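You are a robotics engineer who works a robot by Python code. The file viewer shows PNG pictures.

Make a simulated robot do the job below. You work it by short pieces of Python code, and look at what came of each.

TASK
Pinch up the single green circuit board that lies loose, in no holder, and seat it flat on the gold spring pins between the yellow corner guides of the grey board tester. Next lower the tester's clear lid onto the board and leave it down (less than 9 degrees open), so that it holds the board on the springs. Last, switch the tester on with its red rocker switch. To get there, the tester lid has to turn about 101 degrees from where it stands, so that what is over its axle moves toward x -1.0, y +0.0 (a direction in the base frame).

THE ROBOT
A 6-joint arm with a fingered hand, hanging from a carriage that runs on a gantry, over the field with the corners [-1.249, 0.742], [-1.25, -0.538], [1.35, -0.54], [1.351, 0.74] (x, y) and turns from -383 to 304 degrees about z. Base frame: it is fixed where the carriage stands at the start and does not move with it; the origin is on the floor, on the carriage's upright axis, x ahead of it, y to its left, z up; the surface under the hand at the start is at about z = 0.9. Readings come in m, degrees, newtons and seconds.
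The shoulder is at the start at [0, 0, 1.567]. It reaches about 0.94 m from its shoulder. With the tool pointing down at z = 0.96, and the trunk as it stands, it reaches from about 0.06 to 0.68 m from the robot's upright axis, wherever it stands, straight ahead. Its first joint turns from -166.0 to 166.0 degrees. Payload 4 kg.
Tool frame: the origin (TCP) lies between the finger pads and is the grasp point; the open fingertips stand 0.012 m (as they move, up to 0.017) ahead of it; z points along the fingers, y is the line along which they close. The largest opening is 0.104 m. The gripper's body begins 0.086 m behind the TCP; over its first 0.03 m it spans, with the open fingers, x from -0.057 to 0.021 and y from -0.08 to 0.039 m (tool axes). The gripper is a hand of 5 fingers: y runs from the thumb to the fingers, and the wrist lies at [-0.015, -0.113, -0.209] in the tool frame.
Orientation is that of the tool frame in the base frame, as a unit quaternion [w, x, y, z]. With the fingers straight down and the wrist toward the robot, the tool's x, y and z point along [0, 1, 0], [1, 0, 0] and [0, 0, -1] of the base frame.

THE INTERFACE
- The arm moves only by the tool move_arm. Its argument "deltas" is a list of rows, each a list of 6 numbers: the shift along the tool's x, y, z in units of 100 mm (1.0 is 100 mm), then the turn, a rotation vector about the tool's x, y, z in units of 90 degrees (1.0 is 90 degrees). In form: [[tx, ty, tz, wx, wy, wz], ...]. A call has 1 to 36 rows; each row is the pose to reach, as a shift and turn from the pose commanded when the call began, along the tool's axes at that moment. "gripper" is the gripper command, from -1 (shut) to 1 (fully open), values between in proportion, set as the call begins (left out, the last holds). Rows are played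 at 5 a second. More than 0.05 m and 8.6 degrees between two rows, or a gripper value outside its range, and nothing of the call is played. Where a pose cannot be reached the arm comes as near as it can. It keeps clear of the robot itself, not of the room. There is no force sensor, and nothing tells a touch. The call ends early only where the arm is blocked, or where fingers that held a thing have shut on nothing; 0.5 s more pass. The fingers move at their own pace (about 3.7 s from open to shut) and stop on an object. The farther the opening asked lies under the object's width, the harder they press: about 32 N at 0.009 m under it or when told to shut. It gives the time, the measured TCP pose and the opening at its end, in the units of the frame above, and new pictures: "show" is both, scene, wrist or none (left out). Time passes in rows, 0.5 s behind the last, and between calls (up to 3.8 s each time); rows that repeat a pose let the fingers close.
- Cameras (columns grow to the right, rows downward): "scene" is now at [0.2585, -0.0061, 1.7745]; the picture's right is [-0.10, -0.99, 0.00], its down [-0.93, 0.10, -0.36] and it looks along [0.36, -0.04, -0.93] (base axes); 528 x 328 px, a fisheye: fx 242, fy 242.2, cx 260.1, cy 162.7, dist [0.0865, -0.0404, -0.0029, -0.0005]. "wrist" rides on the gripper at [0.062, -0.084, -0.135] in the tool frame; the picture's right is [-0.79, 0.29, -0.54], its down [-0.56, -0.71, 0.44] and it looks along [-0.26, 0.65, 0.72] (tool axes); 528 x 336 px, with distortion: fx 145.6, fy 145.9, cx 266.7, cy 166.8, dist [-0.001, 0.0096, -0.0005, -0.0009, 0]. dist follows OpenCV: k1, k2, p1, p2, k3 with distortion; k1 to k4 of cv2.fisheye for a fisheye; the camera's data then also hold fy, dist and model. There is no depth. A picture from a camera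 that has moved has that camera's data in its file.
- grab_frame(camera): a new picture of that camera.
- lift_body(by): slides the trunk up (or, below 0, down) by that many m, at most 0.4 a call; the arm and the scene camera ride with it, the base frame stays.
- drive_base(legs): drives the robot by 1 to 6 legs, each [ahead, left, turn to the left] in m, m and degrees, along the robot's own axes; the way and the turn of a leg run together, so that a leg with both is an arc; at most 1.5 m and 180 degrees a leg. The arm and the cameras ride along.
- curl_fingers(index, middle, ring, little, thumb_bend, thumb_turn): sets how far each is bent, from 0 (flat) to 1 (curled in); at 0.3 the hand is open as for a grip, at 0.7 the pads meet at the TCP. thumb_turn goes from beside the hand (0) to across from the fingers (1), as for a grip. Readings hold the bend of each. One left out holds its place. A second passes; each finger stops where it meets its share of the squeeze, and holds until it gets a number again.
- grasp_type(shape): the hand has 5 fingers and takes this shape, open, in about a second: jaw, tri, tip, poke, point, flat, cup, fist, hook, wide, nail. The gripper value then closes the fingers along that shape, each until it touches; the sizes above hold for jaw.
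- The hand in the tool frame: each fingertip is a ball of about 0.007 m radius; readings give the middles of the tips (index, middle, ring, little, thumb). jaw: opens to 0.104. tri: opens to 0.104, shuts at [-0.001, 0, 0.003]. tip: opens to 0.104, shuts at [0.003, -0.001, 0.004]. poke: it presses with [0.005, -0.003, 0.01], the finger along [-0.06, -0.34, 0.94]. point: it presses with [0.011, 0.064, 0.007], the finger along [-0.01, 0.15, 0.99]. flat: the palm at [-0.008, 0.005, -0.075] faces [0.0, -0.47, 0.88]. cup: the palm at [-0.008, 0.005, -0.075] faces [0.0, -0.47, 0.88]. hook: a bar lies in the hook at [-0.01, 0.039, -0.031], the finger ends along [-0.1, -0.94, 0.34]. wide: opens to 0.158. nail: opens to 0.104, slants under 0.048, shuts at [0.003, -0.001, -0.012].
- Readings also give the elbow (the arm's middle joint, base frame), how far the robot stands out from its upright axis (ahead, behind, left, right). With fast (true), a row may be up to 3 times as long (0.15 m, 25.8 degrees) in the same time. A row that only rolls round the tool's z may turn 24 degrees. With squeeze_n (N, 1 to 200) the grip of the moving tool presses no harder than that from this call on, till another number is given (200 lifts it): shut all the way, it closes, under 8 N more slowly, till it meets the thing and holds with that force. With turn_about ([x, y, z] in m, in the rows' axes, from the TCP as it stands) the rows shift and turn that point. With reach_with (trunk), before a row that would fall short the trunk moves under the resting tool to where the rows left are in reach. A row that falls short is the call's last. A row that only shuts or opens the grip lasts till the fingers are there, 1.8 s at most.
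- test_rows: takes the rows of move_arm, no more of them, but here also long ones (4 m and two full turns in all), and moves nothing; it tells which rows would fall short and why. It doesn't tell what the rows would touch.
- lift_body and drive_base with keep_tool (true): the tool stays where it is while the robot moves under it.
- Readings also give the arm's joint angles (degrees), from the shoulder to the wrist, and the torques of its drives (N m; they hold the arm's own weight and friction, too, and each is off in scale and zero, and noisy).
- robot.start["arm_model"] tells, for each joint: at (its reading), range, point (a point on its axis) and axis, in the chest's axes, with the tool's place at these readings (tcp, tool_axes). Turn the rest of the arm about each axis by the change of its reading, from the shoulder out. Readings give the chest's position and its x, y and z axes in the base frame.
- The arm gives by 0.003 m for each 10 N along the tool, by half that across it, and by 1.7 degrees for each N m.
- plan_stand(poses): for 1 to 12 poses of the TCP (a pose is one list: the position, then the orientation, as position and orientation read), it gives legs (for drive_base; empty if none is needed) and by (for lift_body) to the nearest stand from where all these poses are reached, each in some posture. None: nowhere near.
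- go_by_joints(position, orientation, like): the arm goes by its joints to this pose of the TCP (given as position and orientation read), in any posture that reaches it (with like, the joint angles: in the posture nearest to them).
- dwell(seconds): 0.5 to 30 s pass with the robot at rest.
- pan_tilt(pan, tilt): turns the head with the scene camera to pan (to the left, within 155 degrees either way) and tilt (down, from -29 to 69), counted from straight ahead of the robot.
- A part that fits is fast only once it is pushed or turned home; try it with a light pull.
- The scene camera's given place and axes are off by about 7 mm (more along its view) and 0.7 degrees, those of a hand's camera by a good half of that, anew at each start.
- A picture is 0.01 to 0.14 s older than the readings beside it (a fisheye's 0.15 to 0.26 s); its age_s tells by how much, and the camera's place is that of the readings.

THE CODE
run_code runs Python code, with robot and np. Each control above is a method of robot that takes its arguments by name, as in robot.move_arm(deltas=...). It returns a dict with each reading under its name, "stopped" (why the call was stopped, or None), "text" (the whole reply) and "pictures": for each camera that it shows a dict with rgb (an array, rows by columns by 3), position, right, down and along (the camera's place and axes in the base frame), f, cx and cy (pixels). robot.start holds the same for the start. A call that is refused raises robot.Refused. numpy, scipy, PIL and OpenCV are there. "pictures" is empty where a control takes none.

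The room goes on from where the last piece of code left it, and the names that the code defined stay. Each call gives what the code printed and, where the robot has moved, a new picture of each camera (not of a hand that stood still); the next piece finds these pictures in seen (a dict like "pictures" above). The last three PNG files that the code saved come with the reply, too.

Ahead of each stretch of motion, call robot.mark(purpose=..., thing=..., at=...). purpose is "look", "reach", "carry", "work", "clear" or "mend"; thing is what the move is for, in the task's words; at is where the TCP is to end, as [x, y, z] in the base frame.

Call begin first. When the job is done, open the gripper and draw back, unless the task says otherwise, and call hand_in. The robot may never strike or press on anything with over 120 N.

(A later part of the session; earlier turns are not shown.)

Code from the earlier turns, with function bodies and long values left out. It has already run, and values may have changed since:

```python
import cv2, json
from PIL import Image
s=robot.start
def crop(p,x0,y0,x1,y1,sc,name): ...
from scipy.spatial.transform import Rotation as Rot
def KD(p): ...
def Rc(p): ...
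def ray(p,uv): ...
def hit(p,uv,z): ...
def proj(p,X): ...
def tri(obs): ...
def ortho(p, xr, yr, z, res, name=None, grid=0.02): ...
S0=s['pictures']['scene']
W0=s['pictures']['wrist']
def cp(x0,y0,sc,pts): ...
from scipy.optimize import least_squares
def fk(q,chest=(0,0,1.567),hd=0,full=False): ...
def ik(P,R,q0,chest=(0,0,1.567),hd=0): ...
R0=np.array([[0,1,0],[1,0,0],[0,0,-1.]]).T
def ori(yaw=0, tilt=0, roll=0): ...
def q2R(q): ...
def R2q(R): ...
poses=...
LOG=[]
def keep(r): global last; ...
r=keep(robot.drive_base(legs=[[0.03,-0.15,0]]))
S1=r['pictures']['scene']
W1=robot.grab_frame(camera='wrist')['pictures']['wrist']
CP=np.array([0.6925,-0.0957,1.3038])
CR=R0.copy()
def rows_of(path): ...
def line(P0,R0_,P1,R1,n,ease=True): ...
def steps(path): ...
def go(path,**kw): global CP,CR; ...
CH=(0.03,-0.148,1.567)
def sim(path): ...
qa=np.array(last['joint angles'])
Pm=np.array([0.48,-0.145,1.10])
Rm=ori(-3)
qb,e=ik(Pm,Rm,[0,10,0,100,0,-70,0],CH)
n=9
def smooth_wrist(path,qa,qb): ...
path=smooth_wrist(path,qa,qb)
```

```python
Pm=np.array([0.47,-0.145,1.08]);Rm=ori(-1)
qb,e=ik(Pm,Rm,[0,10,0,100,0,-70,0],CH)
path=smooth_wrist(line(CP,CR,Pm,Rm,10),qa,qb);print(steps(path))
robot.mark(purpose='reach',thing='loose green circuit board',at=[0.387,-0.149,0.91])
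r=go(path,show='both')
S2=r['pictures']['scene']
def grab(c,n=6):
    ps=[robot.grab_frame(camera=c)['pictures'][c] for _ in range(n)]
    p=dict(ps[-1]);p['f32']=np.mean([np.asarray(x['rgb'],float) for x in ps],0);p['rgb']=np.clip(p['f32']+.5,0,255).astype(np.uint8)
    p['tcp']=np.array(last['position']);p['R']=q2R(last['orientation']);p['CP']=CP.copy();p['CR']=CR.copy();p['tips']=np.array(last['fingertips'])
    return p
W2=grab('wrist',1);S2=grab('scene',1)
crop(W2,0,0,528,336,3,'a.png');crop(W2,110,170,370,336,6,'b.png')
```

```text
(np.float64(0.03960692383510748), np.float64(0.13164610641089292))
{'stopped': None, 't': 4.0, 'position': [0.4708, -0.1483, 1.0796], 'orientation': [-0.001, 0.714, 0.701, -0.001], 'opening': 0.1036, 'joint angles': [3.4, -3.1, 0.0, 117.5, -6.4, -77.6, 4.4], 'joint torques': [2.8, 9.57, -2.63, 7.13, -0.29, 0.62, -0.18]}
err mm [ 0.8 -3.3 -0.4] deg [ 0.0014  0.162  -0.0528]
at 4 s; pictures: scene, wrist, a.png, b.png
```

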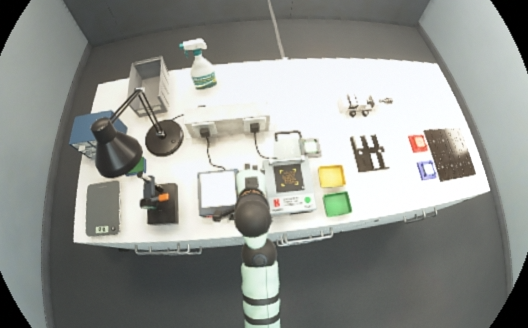

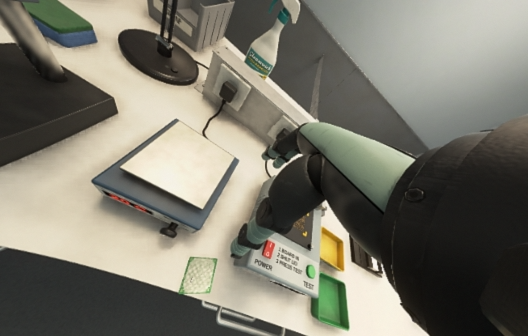

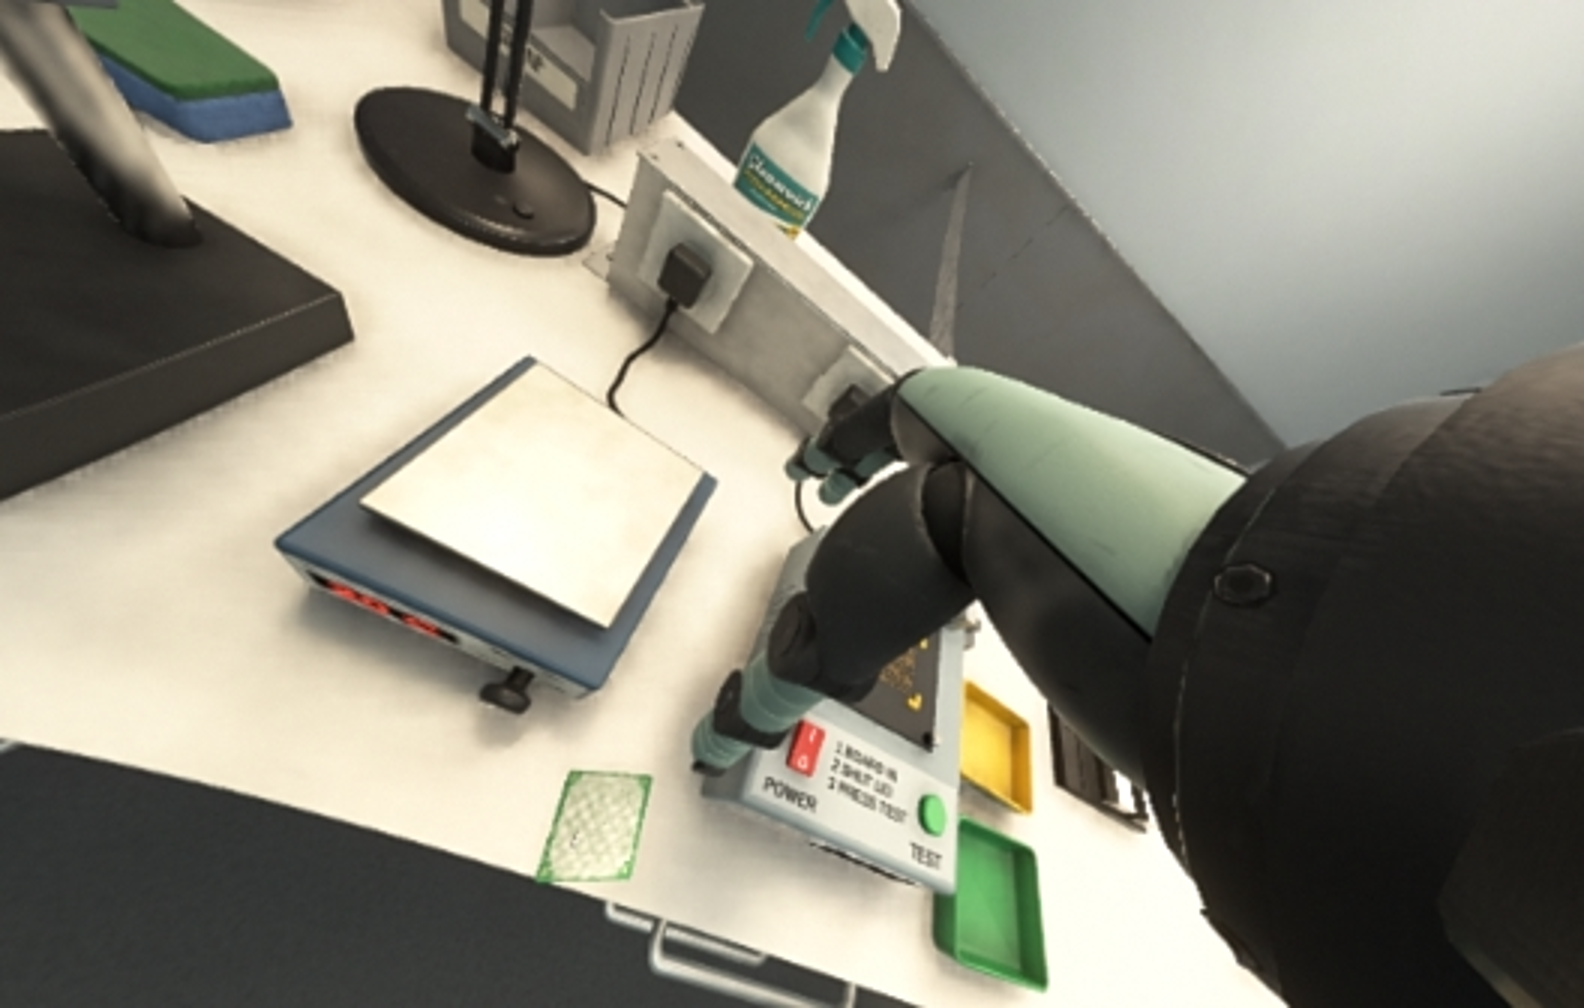

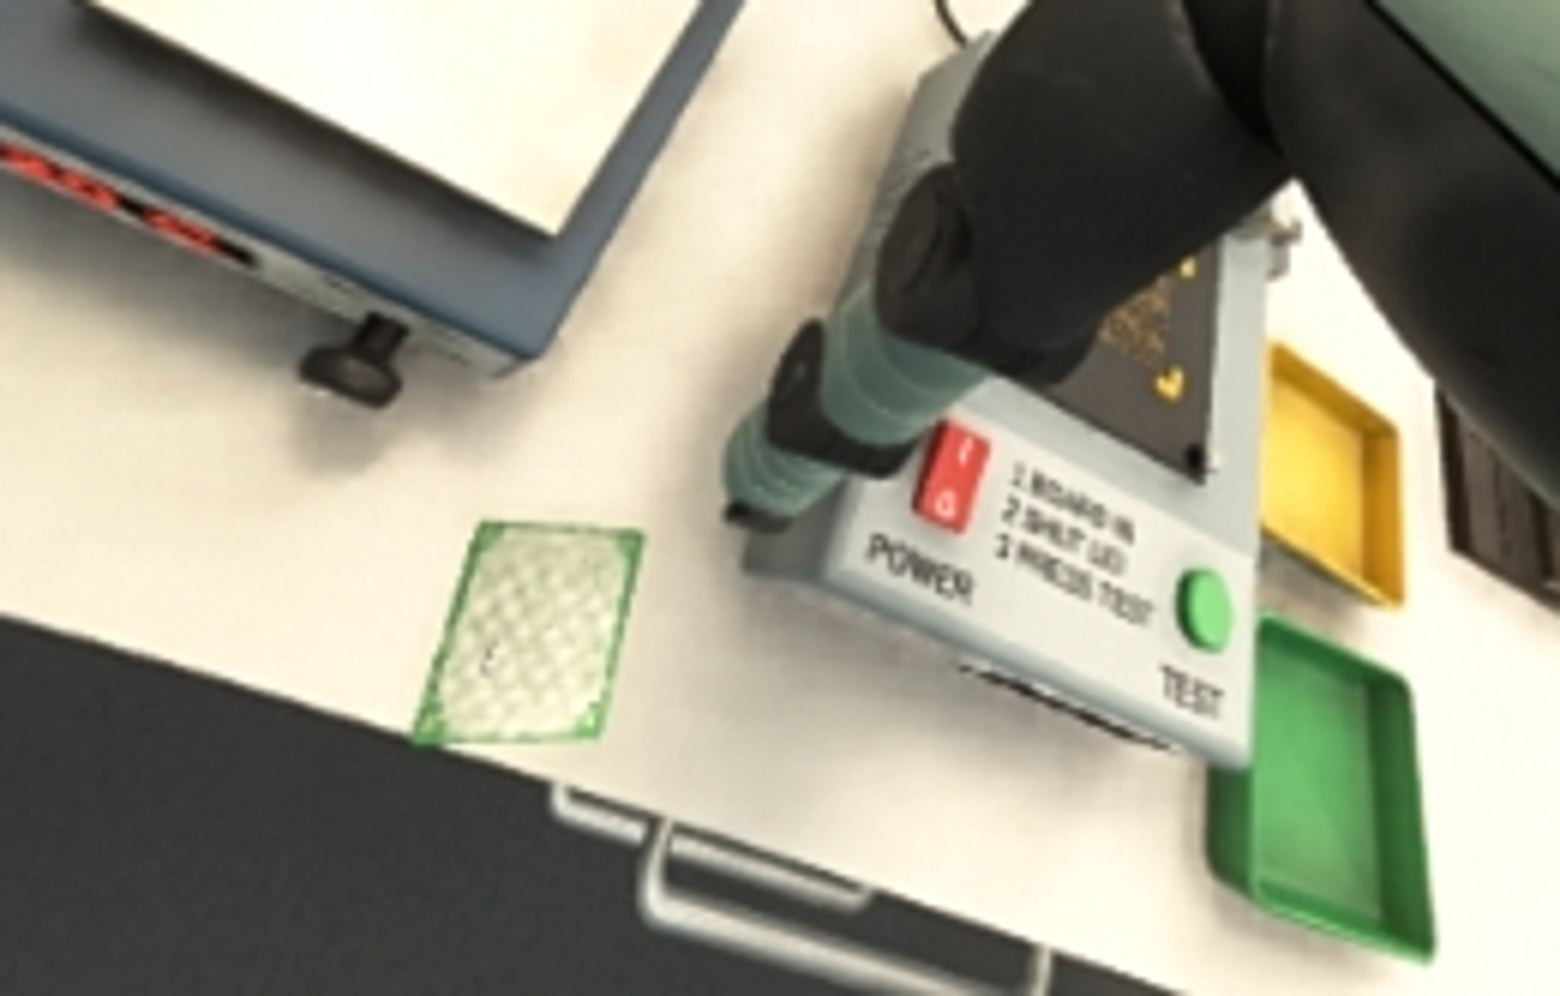

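```python
print(last['text']);print(qb)
print(fk(last['joint angles'],last['chest position']))
print({k:v for k,v in W2.items() if k not in('rgb','f32')})
print({k:v for k,v in S2.items() if k not in('rgb','f32')})
print({k:v for k,v in S1.items() if k not in('rgb','f32')})
B=hit(W2,cp(110,170,6,[(479,520),(647,530),(602,740),(410,745)]),0.9015);print(B,B.mean(0),np.linalg.norm(B-np.roll(B,1,0),axis=1))
for a,b in zip(cp(110,170,6,[(479,520),(647,530),(602,740),(410,745)]),cp(270,100,8,[(142,877),(235,843),(275,940),(180,978)])): print(tri([(W2,a),(S0,b)]))
ortho(W2,(0.33,0.45),(-0.21,-0.09),0.9015,0.00015,'a.png',0.01)
crop(S2,220,110,350,240,8,'b.png')
```

```text
t: 4.0
position: [0.4708, -0.1483, 1.0796]
orientation: [-0.001, 0.714, 0.701, -0.001]
opening: 0.1036
shape: jaw
bend: [0.3, 0.3, 0.3, 0.3, 0.3, 0.98]
fingertips: [[0.0107, 0.0583, 0.0024], [-0.01, 0.0599, 0.004], [-0.0316, 0.0585, 0.0007], [-0.0556, 0.0545, -0.0182], [-0.0001, -0.0591, 0.0018]]
joint angles: [3.4, -3.1, 0.0, 117.5, -6.4, -77.6, 4.4]
joint torques: [2.8, 9.57, -2.63, 7.13, -0.29, 0.62, -0.18]
elbow: [0.0435, -0.152, 1.1917]
joints allow a turn about the tool's z of: [0.0, 0.0]
trunk travel left (down, up): [-0.517, 0.081]
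robot x, y, heading: [0.0325, -0.1489, -0.3]
stands out: [0.517, 0.094, 0.094, 0.094]
chest position: [0.0305, -0.1488, 1.5668]
chest axes: [[1.0, -0.0001, 0.0001], [0.0001, 1.0, 0.0], [-0.0001, 0.0, 1.0]]
head pan, tilt: [-5.9, 68.8]
[  3.2111  -3.2648   0.     117.687   -6.0983 -77.3708   4.1884]
(array([ 0.4707, -0.1467,  1.0792]), array([[ 0.0191,  0.9998, -0.0045],
       [ 0.9998, -0.0191, -0.0001],
       [-0.0002, -0.0045, -1.    ]]))
{'position': array([ 0.389 , -0.084 ,  1.2145]), 'right': array([ 0.2741, -0.7949,  0.5413]), 'down': array([-0.7199, -0.5428, -0.4325]), 'along': array([ 0.6376, -0.2711, -0.7211]), 'f': 145.6, 'cx': 266.7, 'cy': 166.8, 'fy': 145.9, 'dist': array([-0.001 ,  0.0096, -0.0005, -0.0009,  0.    ]), 'model': 'radial', 'age_s': 0.031, 'tcp': array([ 0.4708, -0.1483,  1.0796]), 'R': array([[ 0.0184,  0.9998, -0.0028],
       [ 0.9998, -0.0184,  0.    ],
       [-0.    , -0.0028, -1.    ]]), 'CP': array([ 0.47 , -0.145,  1.08 ]), 'CR': array([[ 0.0175,  0.9998,  0.    ],
       [ 0.9998, -0.0175,  0.    ],
       [ 0.    ,  0.    , -1.    ]]), 'tips': array([[ 0.0107,  0.0583,  0.0024],
       [-0.01  ,  0.0599,  0.004 ],
       [-0.0316,  0.0585,  0.0007],
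       [-0.0556,  0.0545, -0.0182],
       [-0.0001, -0.0591,  0.0018]])}
{'position': array([ 0.2888, -0.1555,  1.7746]), 'right': array([-0.1031, -0.9947,  0.    ]), 'down': array([-0.927 ,  0.0961, -0.3625]), 'along': array([ 0.3606, -0.0374, -0.932 ]), 'f': 242.0, 'cx': 260.1, 'cy': 162.7, 'fy': 242.2, 'dist': array([ 0.0865, -0.0404, -0.0029, -0.0005]), 'model': 'fisheye', 'age_s': 0.221, 'tcp': array([ 0.4708, -0.1483,  1.0796]), 'R': array([[ 0.0184,  0.9998, -0.0028],
       [ 0.9998, -0.0184,  0.    ],
       [-0.    , -0.0028, -1.    ]]), 'CP': array([ 0.47 , -0.145,  1.08 ]), 'CR': array([[ 0.0175,  0.9998,  0.    ],
       [ 0.9998, -0.0175,  0.    ],
       [ 0.    ,  0.    , -1.    ]]), 'tips': array([[ 0.0107,  0.0583,  0.0024],
       [-0.01  ,  0.0599,  0.004 ],
       [-0.0316,  0.0585,  0.0007],
       [-0.0556,  0.0545, -0.0182],
       [-0.0001, -0.0591,  0.0018]])}
{'position': array([ 0.2886, -0.1551,  1.7745]), 'right': array([-0.1031, -0.9947,  0.    ]), 'down': array([-0.9271,  0.0961, -0.3623]), 'along': array([ 0.3604, -0.0373, -0.932 ]), 'f': 242.0, 'cx': 260.1, 'cy': 162.7, 'fy': 242.2, 'dist': array([ 0.0865, -0.0404, -0.0029, -0.0005]), 'model': 'fisheye', 'age_s': 0.237}
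[[ 0.402  -0.129   0.9015]
 [ 0.4147 -0.1751  0.9015]
 [ 0.3681 -0.1874  0.9015]
 [ 0.3565 -0.1413  0.9015]] [ 0.3853 -0.1582  0.9015] [0.0472 0.0477 0.0482 0.0475]
(array([ 0.4003, -0.1206,  0.9337]), [array([-2.6, -0.7]), array([ 1.1, -0.2])])
(array([ 0.4085, -0.1581,  0.9536]), [array([-1.7,  0.9]), array([ 0.4, -0.6])])
(array([ 0.368 , -0.1753,  0.9287]), [array([-2.6,  1. ]), array([ 0.8, -0.7])])
(array([ 0.357 , -0.1347,  0.913 ]), [array([-3.4, -0.3]), array([ 1.2, -0.4])])
at 4 s; pictures: a.png, b.png
```

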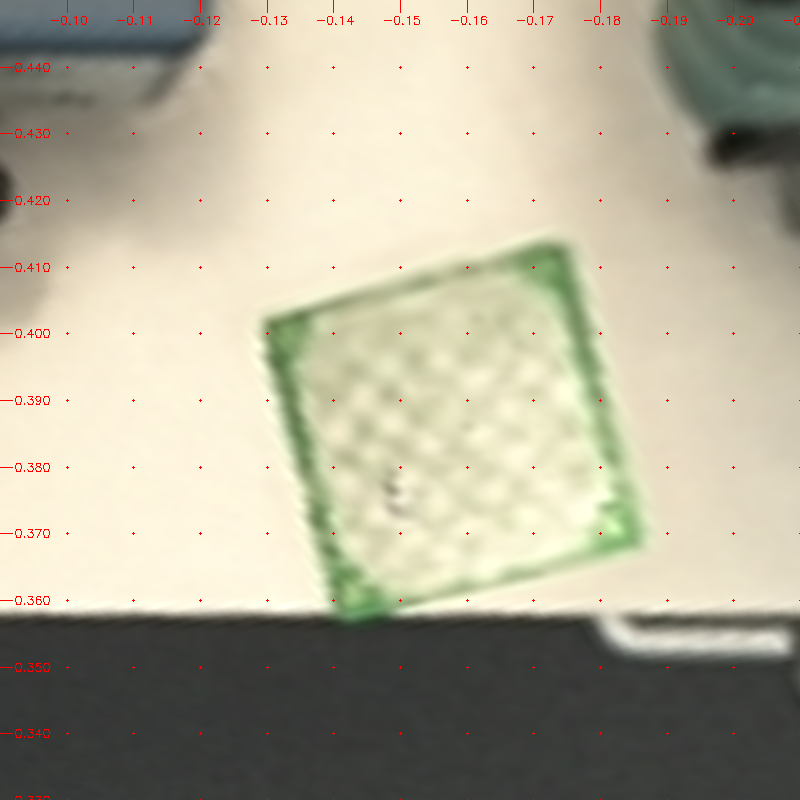

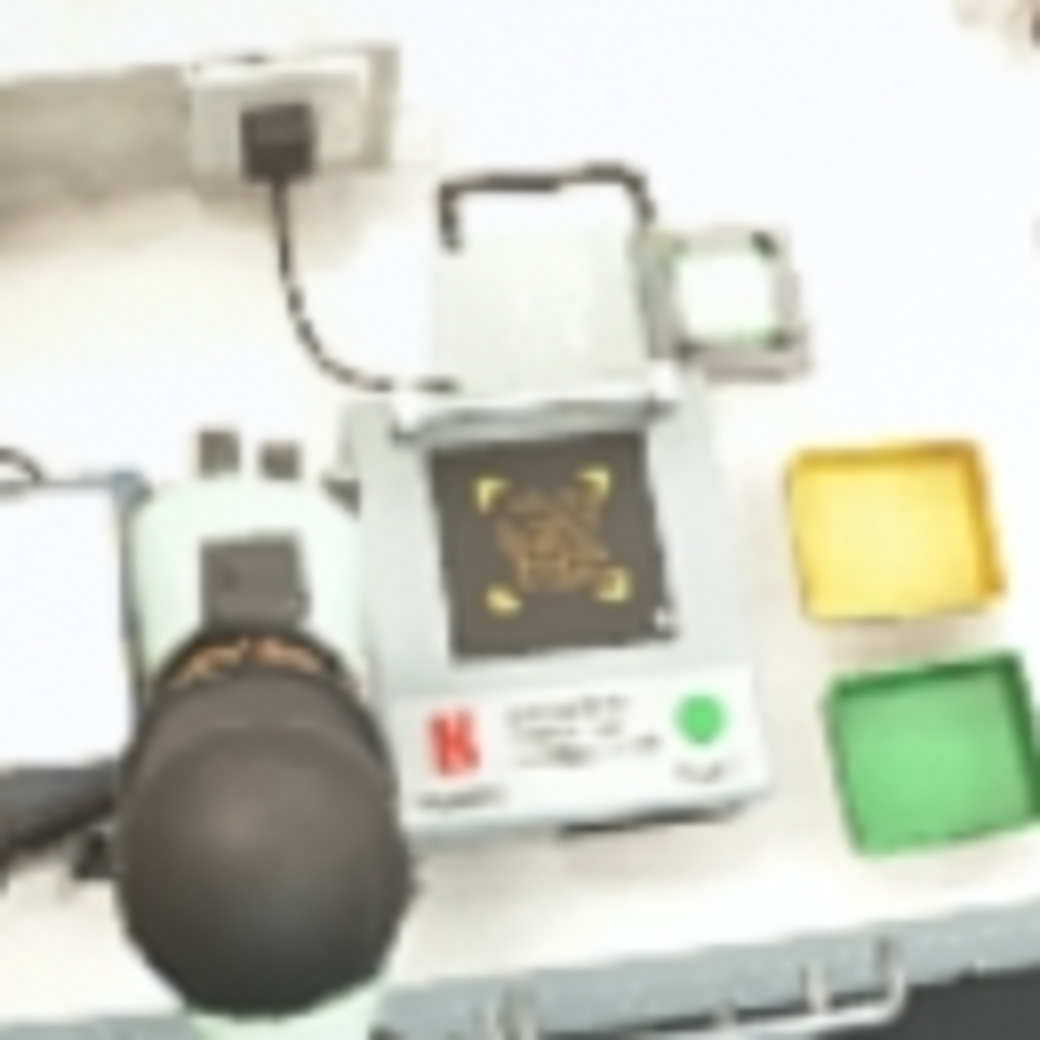

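```python
CP=CP+np.array([0.0005,-0.003,-0.0002])
robot.mark(purpose='reach',thing='loose green circuit board',at=[0.386,-0.158,0.91])
r=keep(robot.grasp_type(shape='nail'));print(r['fingertips'],r['bend'])
path=line(CP,CR,[0.387,-0.158,0.975],ori(14.5),7);print(steps(path))
r=go(path,gripper=0.1);print(r['text'])
W3=grab('wrist',1);S3=grab('scene',1)
crop(W3,0,0,528,336,3,'a.png');crop(W3,150,120,370,290,6,'b.png')
```

```text
{'stopped': None, 't': 4.9, 'position': [0.4708, -0.1484, 1.0798], 'orientation': [-0.001, 0.714, 0.701, -0.002], 'opening': 0.0991, 'joint angles': [3.3, -3.0, 0.0, 117.5, -6.2, -77.7, 4.3], 'joint torques': [2.74, 9.61, -2.67, 6.57, -0.33, 0.63, -0.04]}
[[0.0111, 0.057, 0.0025], [-0.01, -0.0025, -0.0431], [-0.026, -0.0086, -0.0514], [-0.0425, -0.0113, -0.0563], [-0.0001, -0.0591, 0.0018]] [0.32, 0.9, 0.93, 0.93, 0.3, 0.98]
(np.float64(0.02389670097318376), np.float64(2.7565597667638477))
{'stopped': None, 't': 6.8, 'position': [0.3873, -0.1566, 0.9752], 'orientation': [0.0, 0.612, 0.791, -0.001], 'opening': 0.0574, 'joint angles': [23.4, -14.1, 0.0, 109.4, -42.8, -57.1, 6.1], 'joint torques': [3.2, 5.3, -2.61, 6.93, -0.4, 0.55, 0.01]}
err mm [0.3 1.4 0.2] deg [-0.0906  0.0701  0.0415]
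t: 6.8
position: [0.3873, -0.1566, 0.9752]
orientation: [0.0, 0.612, 0.791, -0.001]
opening: 0.0574
shape: nail
bend: [0.54, 0.93, 0.95, 0.96, 0.38, 1.0]
fingertips: [[0.0088, 0.0331, -0.0058], [-0.0099, -0.0037, -0.0467], [-0.0255, -0.007, -0.0549], [-0.0421, -0.0088, -0.062], [-0.0003, -0.0349, -0.0064]]
joint angles: [23.4, -14.1, 0.0, 109.4, -42.8, -57.1, 6.1]
joint torques: [3.2, 5.3, -2.61, 6.93, -0.4, 0.55, 0.01]
elbow: [-0.0224, -0.1275, 1.1915]
joints allow a turn about the tool's z of: [10.0, -20.0]
trunk travel left (down, up): [-0.517, 0.081]
robot x, y, heading: [0.0325, -0.1489, -0.3]
stands out: [0.42, 0.119, 0.094, 0.126]
chest position: [0.0305, -0.1489, 1.5668]
chest axes: [[1.0, -0.0001, 0.0001], [0.0001, 1.0, -0.0001], [-0.0001, 0.0001, 1.0]]
head pan, tilt: [-5.9, 68.8]
at 7 s; pictures: scene, wrist, a.png, b.png
```

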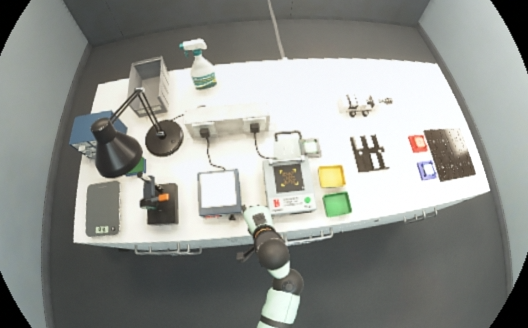

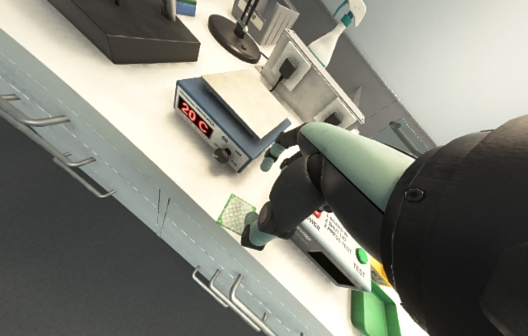

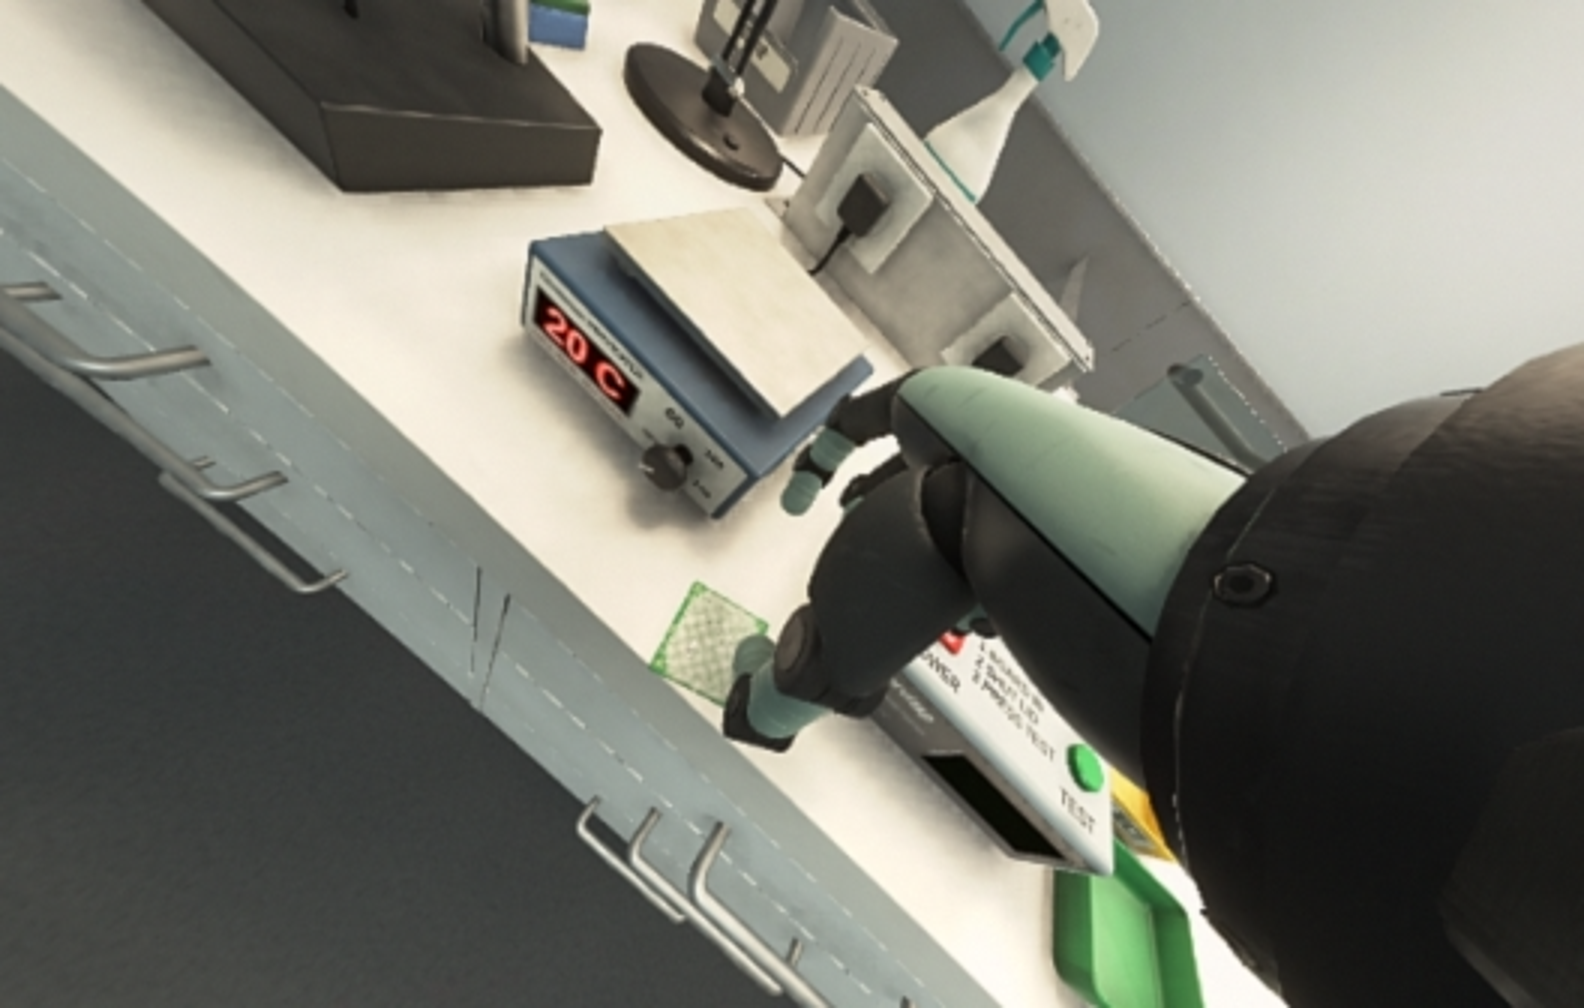

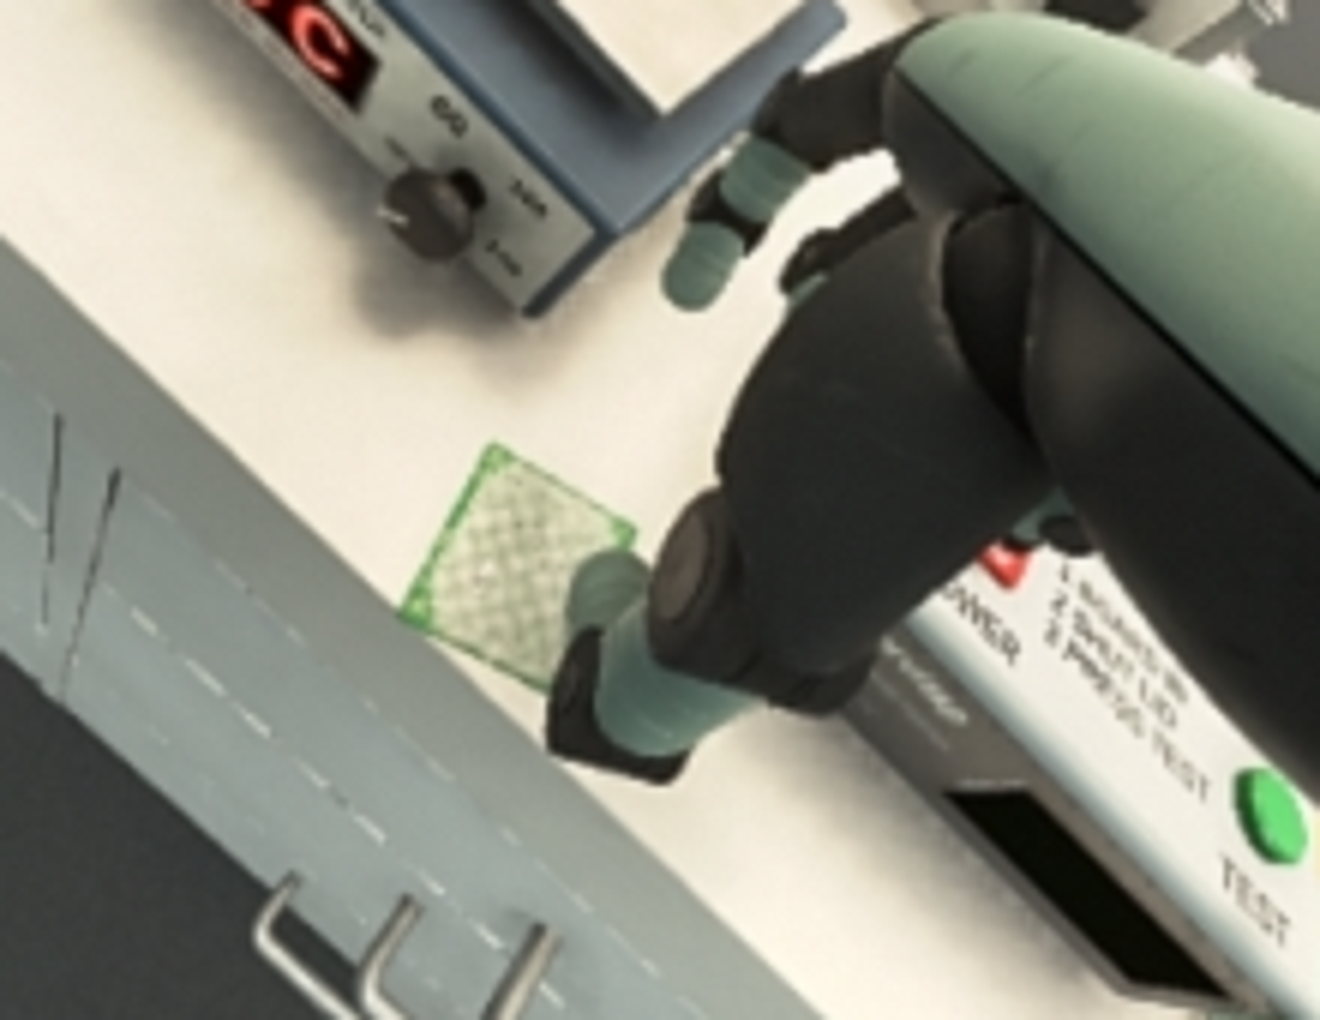

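```python
for W,r_ in ((W0,s),(W1,LOG[0])):
    W['tcp']=np.array(r_['position']);W['R']=q2R(r_['orientation']);W['tips']=np.array(r_['fingertips'])
IM=dict(W0=W0,W1=W1,W2=W2,W3=W3,S0=S0,S3=S3)
for k in ('W0','W1','W2','W3'):
    W=IM[k];print(k,W['R'].T@(W['position']-W['tcp']),np.degrees(Rot.from_matrix(W['R'].T@Rc(W)).as_rotvec()))
F={}
def add(im,sc,x0,y0,**kw):
    for n,uv in kw.items(): F.setdefault(n,{})[im]=cp(x0,y0,sc,uv)
add('W0',3,0,0,pFL=(582,816),pFR=(700,869),kFR=(441,778),lb=(564,585),tc=(442,187),binL=(619,257),binR=(713,325))
add('W1',3,0,0,pFL=(351,790),pFR=(520,848),kFR=(183,751),lb=(398,531),tc=(297,97),binL=(497,178),binR=(609,260),sN=(489,519))
add('W2',3,0,0,pFL=(537,363),pFR=(704,474),pNR=(607,627),pNL=(360,501),kFR=(340,293),kFRb=(354,337),lb=(523,209),sN=(640,153),gb=(933,815))
add('W3',3,0,0,pFL=(750,208),pNL=(604,228),pNR=(783,416),pFR=(861,354),kFR=(601,129),kFRb=(592,183),lb=(731,141),sN=(857,88),gb=(1086,767))
add('W2',6,110,170,bFL=(479,520),bFR=(647,530),bNR=(602,740),bNL=(410,745))
add('W3',6,150,120,bFL=(492,441),bFR=(639,527),bNL=(396,615))
def tiles(items,name,h=8,sc=11,cols=8):
    T=[]
    for lab,im,uv in items:
        n=2*h*sc;g=(np.arange(n)+.5)/sc-h
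        U,V=np.meshgrid(g+uv[0],g+uv[1])
        t=cv2.remap(np.asarray(IM[im]['rgb'],np.uint8),U.astype(np.float32),V.astype(np.float32),cv2.INTER_CUBIC)
        cv2.circle(t,(n//2,n//2),2,(255,0,0),-1);cv2.putText(t,lab+' '+im,(3,12),0,0.45,(255,0,255),1);t[-1]=0;t[:,-1]=0;T.append(t)
    while len(T)%cols:T.append(np.zeros_like(T[0]))
    Image.fromarray(np.vstack([np.hstack(T[i:i+cols]) for i in range(0,len(T),cols)])).save(name)
tiles([(n,im,uv) for n in F for im,uv in F[n].items()],'a.png')
crop(S3,130,110,370,260,6,'b.png')
```

```text
W0 [ 0.0616 -0.0842 -0.1348] [-35.0896  47.4953 140.8773]
W1 [ 0.0606 -0.084  -0.1352] [-35.0677  47.3727 140.7885]
W2 [ 0.0628 -0.0833 -0.1347] [-35.121   47.2882 141.0077]
W3 [ 0.0616 -0.0836 -0.1359] [-34.9617  47.6235 140.9243]
at 7 s; pictures: a.png, b.png
```

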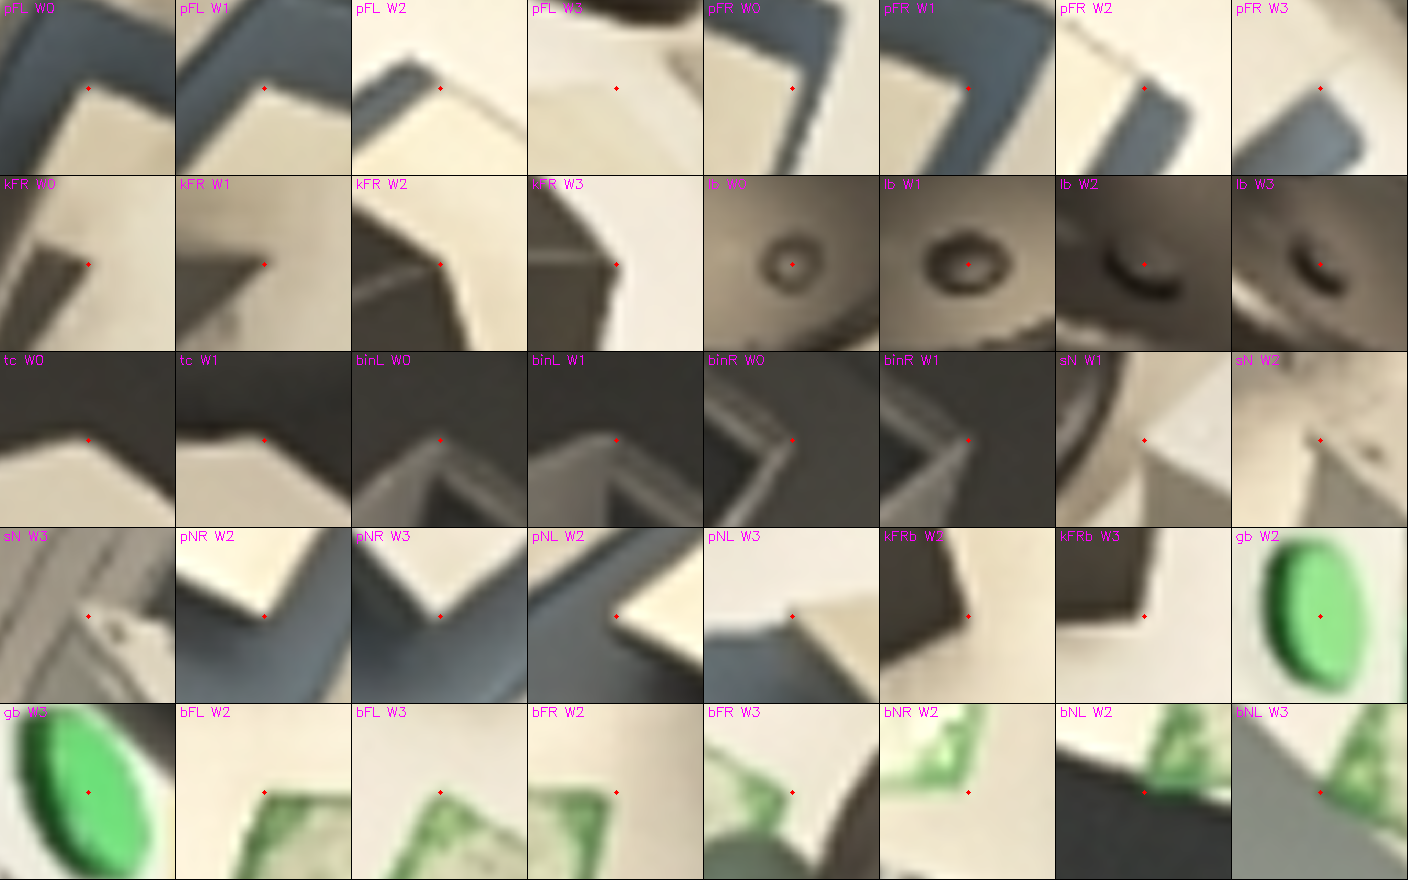

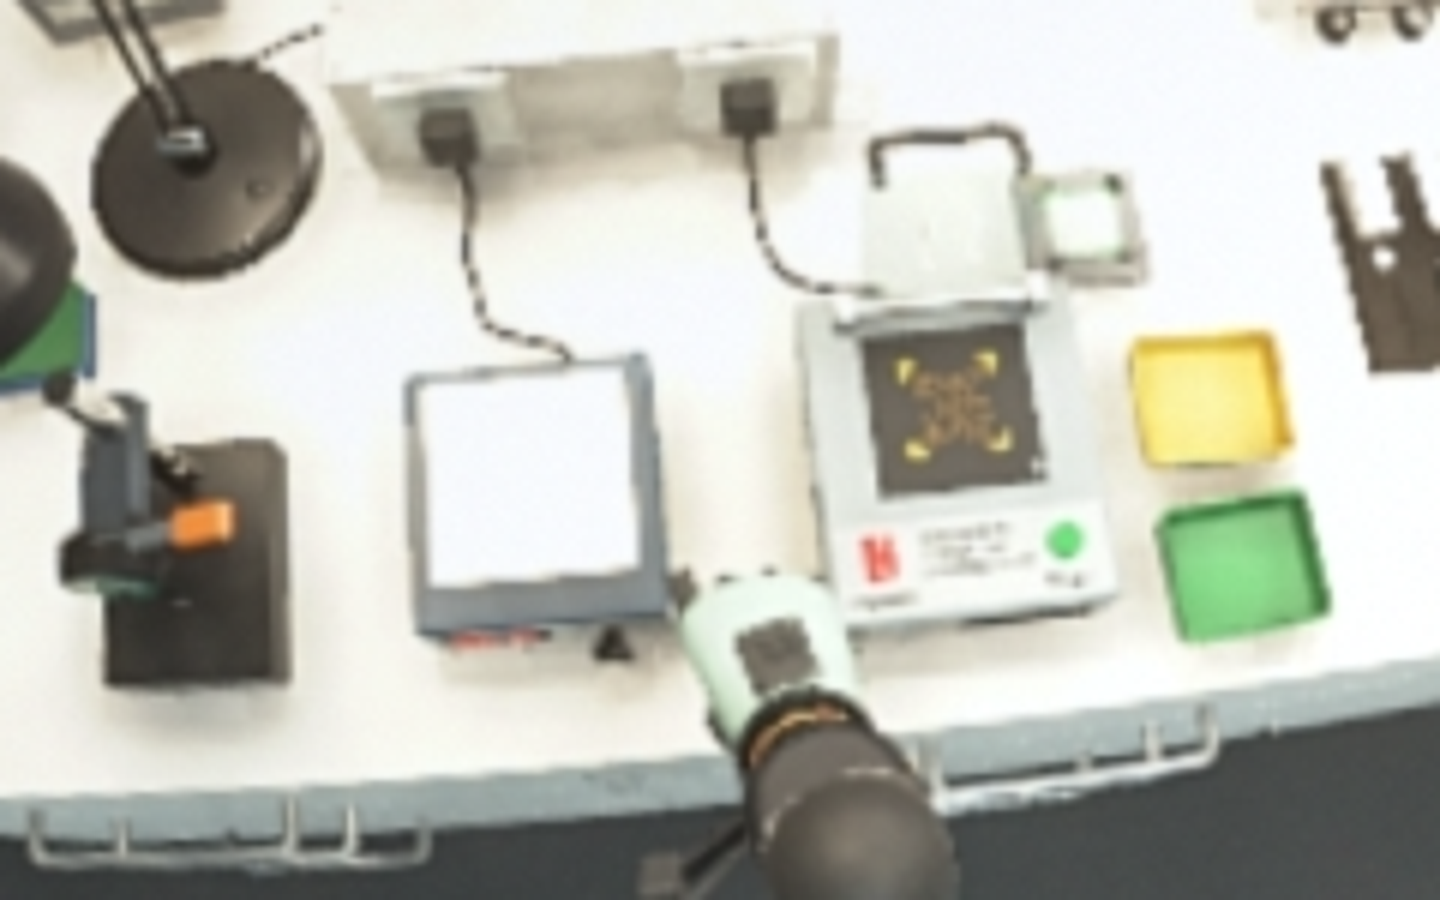

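```python
adj={'pFL':{'W0':(0,-5),'W1':(0,-2)},'pFR':{'W0':(13,-17),'W2':(0,-8),'W3':(0,-2)},'kFR':{'W0':(3,0),'W1':(10,-3),'W3':(-2,-4)},'lb':{'W2':(3,0),'W3':(5,-5)},'sN':{'W1':(0,8),'W2':(-3,0),'W3':(-3,0)},'pNR':{'W2':(2,2),'W3':(0,3)},'pNL':{'W2':(-3,-2),'W3':(0,-6)},'kFRb':{'W2':(2,8),'W3':(-3,4)},'gb':{'W2':(6,0),'W3':(10,-3)},'bFR':{'W2':(-3,2),'W3':(-2,0)},'bNR':{'W2':(-1,-3)}}
for n in adj:
    for im,d in adj[n].items(): F[n][im]=F[n][im]+np.array(d)/11
add('S3',6,130,110,pFL=(422,381),pFR=(625,363),pNR=(639,566),pNL=(432,586),lb=(257,187),kFR=(275,439),gb=(1065,540),sN=(330,85))
add('S0',8,270,100,bFL=(142,877),bFR=(235,843),bNR=(275,940),bNL=(180,978),gb=(608,690))
add('S0',3,0,0,tc=(370,225))
CAMT=np.mean([IM[k]['R'].T@(IM[k]['position']-IM[k]['tcp']) for k in ('W0','W1','W2','W3')],0)
CAMR=Rot.from_matrix([IM[k]['R'].T@Rc(IM[k]) for k in ('W0','W1','W2','W3')]).mean().as_matrix()
print(CAMT)
def mk(p,pos,R):
    q=dict(p);q['position']=np.array(pos);q['right'],q['down'],q['along']=R.T;return q
def cor(p,m,e=None):
    R=Rot.from_matrix(Rc(p)).as_matrix();pos=p['position']+R@m[:3];R=R@Rot.from_rotvec(m[3:]).as_matrix()
    if e is not None: pos=pos+e[:3];R=Rot.from_rotvec(e[3:]).as_matrix()@R
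    return mk(p,pos,R)
TC=mk(W3,CAMT,CAMR)
def over(p,box,sc,name,polys=(),pts=(),balls=(),img=None):
    x0,y0,x1,y1=box;im=np.asarray((img if img is not None else p)['rgb'],np.uint8)[y0:y1,x0:x1]
    im=cv2.resize(im,None,fx=sc,fy=sc,interpolation=cv2.INTER_CUBIC)
    T=lambda X:((proj(p,X)-[x0,y0]+.5)*sc-.5)
    for P in polys: cv2.polylines(im,[np.round(T(P)*16).astype(np.int32)],True,(255,0,255),1,cv2.LINE_AA,4)
    for X in pts: cv2.circle(im,tuple(np.round(T(X)[0]).astype(int).tolist()),2,(255,0,0),-1)
    for X,r in balls:
        d=np.array(X)-p['position'];d/=np.linalg.norm(d);a=np.cross(d,[0.3,0.5,0.1]);a/=np.linalg.norm(a);b=np.cross(d,a);t=np.linspace(0,2*np.pi,40)[:,None]
        cv2.polylines(im,[np.round(T(X+r*(np.cos(t)*a+np.sin(t)*b))*16).astype(np.int32)],True,(255,0,0),1,cv2.LINE_AA,4)
    if name: Image.fromarray(im).save(name)
    return im
over(TC,(210,135,310,265),9,'a.png',balls=[(W3['tips'][0],.0065),(W3['tips'][4],.007)])
over(TC,(210,135,310,265),9,'b.png',balls=[(W2['tips'][0],.0065),(W2['tips'][1],.0065),(W2['tips'][4],.007)],img=W1)
def BA(F,tipobs=(),extra=None,verbose=True):
    names=[n for n in F if len(F[n])>=2];ims=list(IM)
    X0=np.array([tri([(IM[i],uv) for i,uv in F[n].items()])[0] for n in names])
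    per={i:[(k,F[n][i]) for k,n in enumerate(names) if i in F[n]] for i in ims}
    def un(x):
        mw,ms=x[:6],x[6:12];E=x[12:12+6*len(ims)].reshape(-1,6);X=x[12+6*len(ims):].reshape(-1,3)
        return mw,ms,E,X,{i:cor(IM[i],mw if i[0]=='W' else ms,E[j]) for j,i in enumerate(ims)}
    def f(x):
        mw,ms,E,X,C=un(x)
        r=[mw[:3]/.003,mw[3:]/np.radians(.35),ms[:3]/.006,ms[3:]/np.radians(.6),(E[:,:3]/.0005).ravel(),(E[:,3:]/np.radians(.08)).ravel()]
        for i in ims:
            if per[i]: r.append(((proj(C[i],X[[k for k,_ in per[i]]])-np.array([u for _,u in per[i]]))/.35).ravel())
        for P,uv in tipobs: r.append((proj(cor(TC,mw),P)[0]-uv)/.4)
        if extra: r.append(extra(dict(zip(names,X))))
        return np.concatenate(r)
    o=least_squares(f,np.r_[np.zeros(12+6*len(ims)),X0.ravel()],loss='soft_l1',f_scale=2,x_scale=.001)
    mw,ms,E,X,C=un(o.x);sd=np.sqrt(np.diag(np.linalg.inv(o.jac.T@o.jac)))
    if verbose:
        print('cost',o.cost,'mw',mw[:3]*1e3,np.degrees(mw[3:]),'sd',sd[:3]*1e3,np.degrees(sd[3:6]),'\nms',ms[:3]*1e3,np.degrees(ms[3:]))
        for k,n in enumerate(names): print(n,X[k],(sd[12+6*len(ims):].reshape(-1,3)[k]*1e3).round(1),{i:(proj(C[i],X[k])[0]-uv).round(1).tolist() for i,uv in F[n].items()})
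        for P,uv in tipobs: print('tip',proj(cor(TC,mw),P)[0]-uv)
    return mw,ms,dict(zip(names,X)),C
def ex(X):
    z=np.array([X[n][2] for n in('pFL','pFR','pNR','pNL')]);b=np.array([X[n][2] for n in('bFL','bFR','bNR','bNL')])
    return np.r_[(z-z.mean())/.0002,(b-b.mean())/.0002,(X['kFRb'][2]-b.mean()+.001)/.001,(X['tc'][2]-b.mean()+.001)/.001]
mw,ms,X,C=BA(F,extra=ex)
```

```text
[ 0.0617 -0.0838 -0.1352]
cost 102.35849930742481 mw [ 1.3782  1.8647 -1.0307] [-0.4391  0.1335 -0.2479] sd [2.6316 2.5113 2.5699] [0.1458 0.2254 0.1429] 
ms [0.9595 0.1164 3.0586] [-0.2932  0.8169  0.1137]
pFL [0.5736 0.0141 0.9696] [2.7 2.8 3. ] {'W0': [-0.1, 0.1], 'W1': [0.4, -0.2], 'W2': [0.2, -0.1], 'W3': [-0.9, -0.3], 'S3': [0.6, 0.9]}
pFR [ 0.5731 -0.1047  0.9694] [2.6 2.7 3. ] {'W0': [-0.1, 0.0], 'W1': [0.2, -0.1], 'W2': [-0.2, 0.3], 'W3': [3.1, -2.5], 'S3': [0.0, 0.8]}
kFR [0.5632 0.12   0.9347] [2.9 3.  3.1] {'W0': [0.2, 0.3], 'W1': [-8.2, -0.5], 'W2': [0.2, 0.2], 'W3': [0.6, 0.4], 'S3': [-0.6, -0.5]}
lb [0.7438 0.1375 0.9176] [3.  3.3 3.3] {'W0': [0.3, -0.1], 'W1': [0.3, 0.1], 'W2': [-0.5, -0.6], 'W3': [-0.1, 0.2], 'S3': [0.4, 0.3]}
tc [1.1503 0.5955 0.8982] [5.5 5.6 3.4] {'W0': [-0.0, -0.1], 'W1': [-0.0, 0.0], 'S0': [0.1, -0.1]}
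binL [1.1278 0.3358 1.0142] [7.3 5.3 5.9] {'W0': [0.1, -0.1], 'W1': [-0.1, 0.1]}
binR [1.1283 0.1873 1.0222] [7.8 4.4 6.3] {'W0': [-0.0, 0.0], 'W1': [0.0, -0.0]}
sN [0.7566 0.0632 1.0187] [2.9 3.1 3.2] {'W1': [0.3, 0.4], 'W2': [0.2, 0.0], 'W3': [-0.4, -0.2], 'S3': [-0.7, -0.1]}
pNR [ 0.4557 -0.1042  0.9696] [2.4 2.6 3. ] {'W2': [0.1, -0.2], 'W3': [-0.4, 0.2], 'S3': [0.2, -0.2]}
pNL [0.4563 0.0149 0.9696] [2.6 2.8 3. ] {'W2': [-0.2, 0.0], 'W3': [0.1, 0.2], 'S3': [-0.2, -0.5]}
kFRb [0.5626 0.1192 0.8979] [3.2 3.4 3.3] {'W2': [-0.1, 0.1], 'W3': [0.2, -0.1]}
gb [ 0.4439 -0.3444  0.9698] [2.4 2.7 3.4] {'W2': [0.1, 0.1], 'W3': [-0.1, -0.1], 'S3': [-0.1, -0.2], 'S0': [0.1, 0.1]}
bFL [ 0.3985 -0.1332  0.8993] [2.5 2.6 3.3] {'W2': [0.3, -0.1], 'W3': [-0.1, -0.0], 'S0': [-0.2, 0.4]}
bFR [ 0.4107 -0.179   0.8993] [2.5 2.6 3.3] {'W2': [-0.0, -0.1], 'W3': [-0.0, 0.1], 'S0': [-0.1, -0.1]}
bNR [ 0.3641 -0.1914  0.8993] [2.5 2.6 3.3] {'W2': [-0.1, 0.0], 'S0': [0.2, -0.2]}
bNL [ 0.3522 -0.145   0.8993] [2.5 2.5 3.3] {'W2': [-0.1, -0.0], 'W3': [0.1, 0.1], 'S0': [0.0, -0.1]}
at 7 s; pictures: a.png, b.png
```

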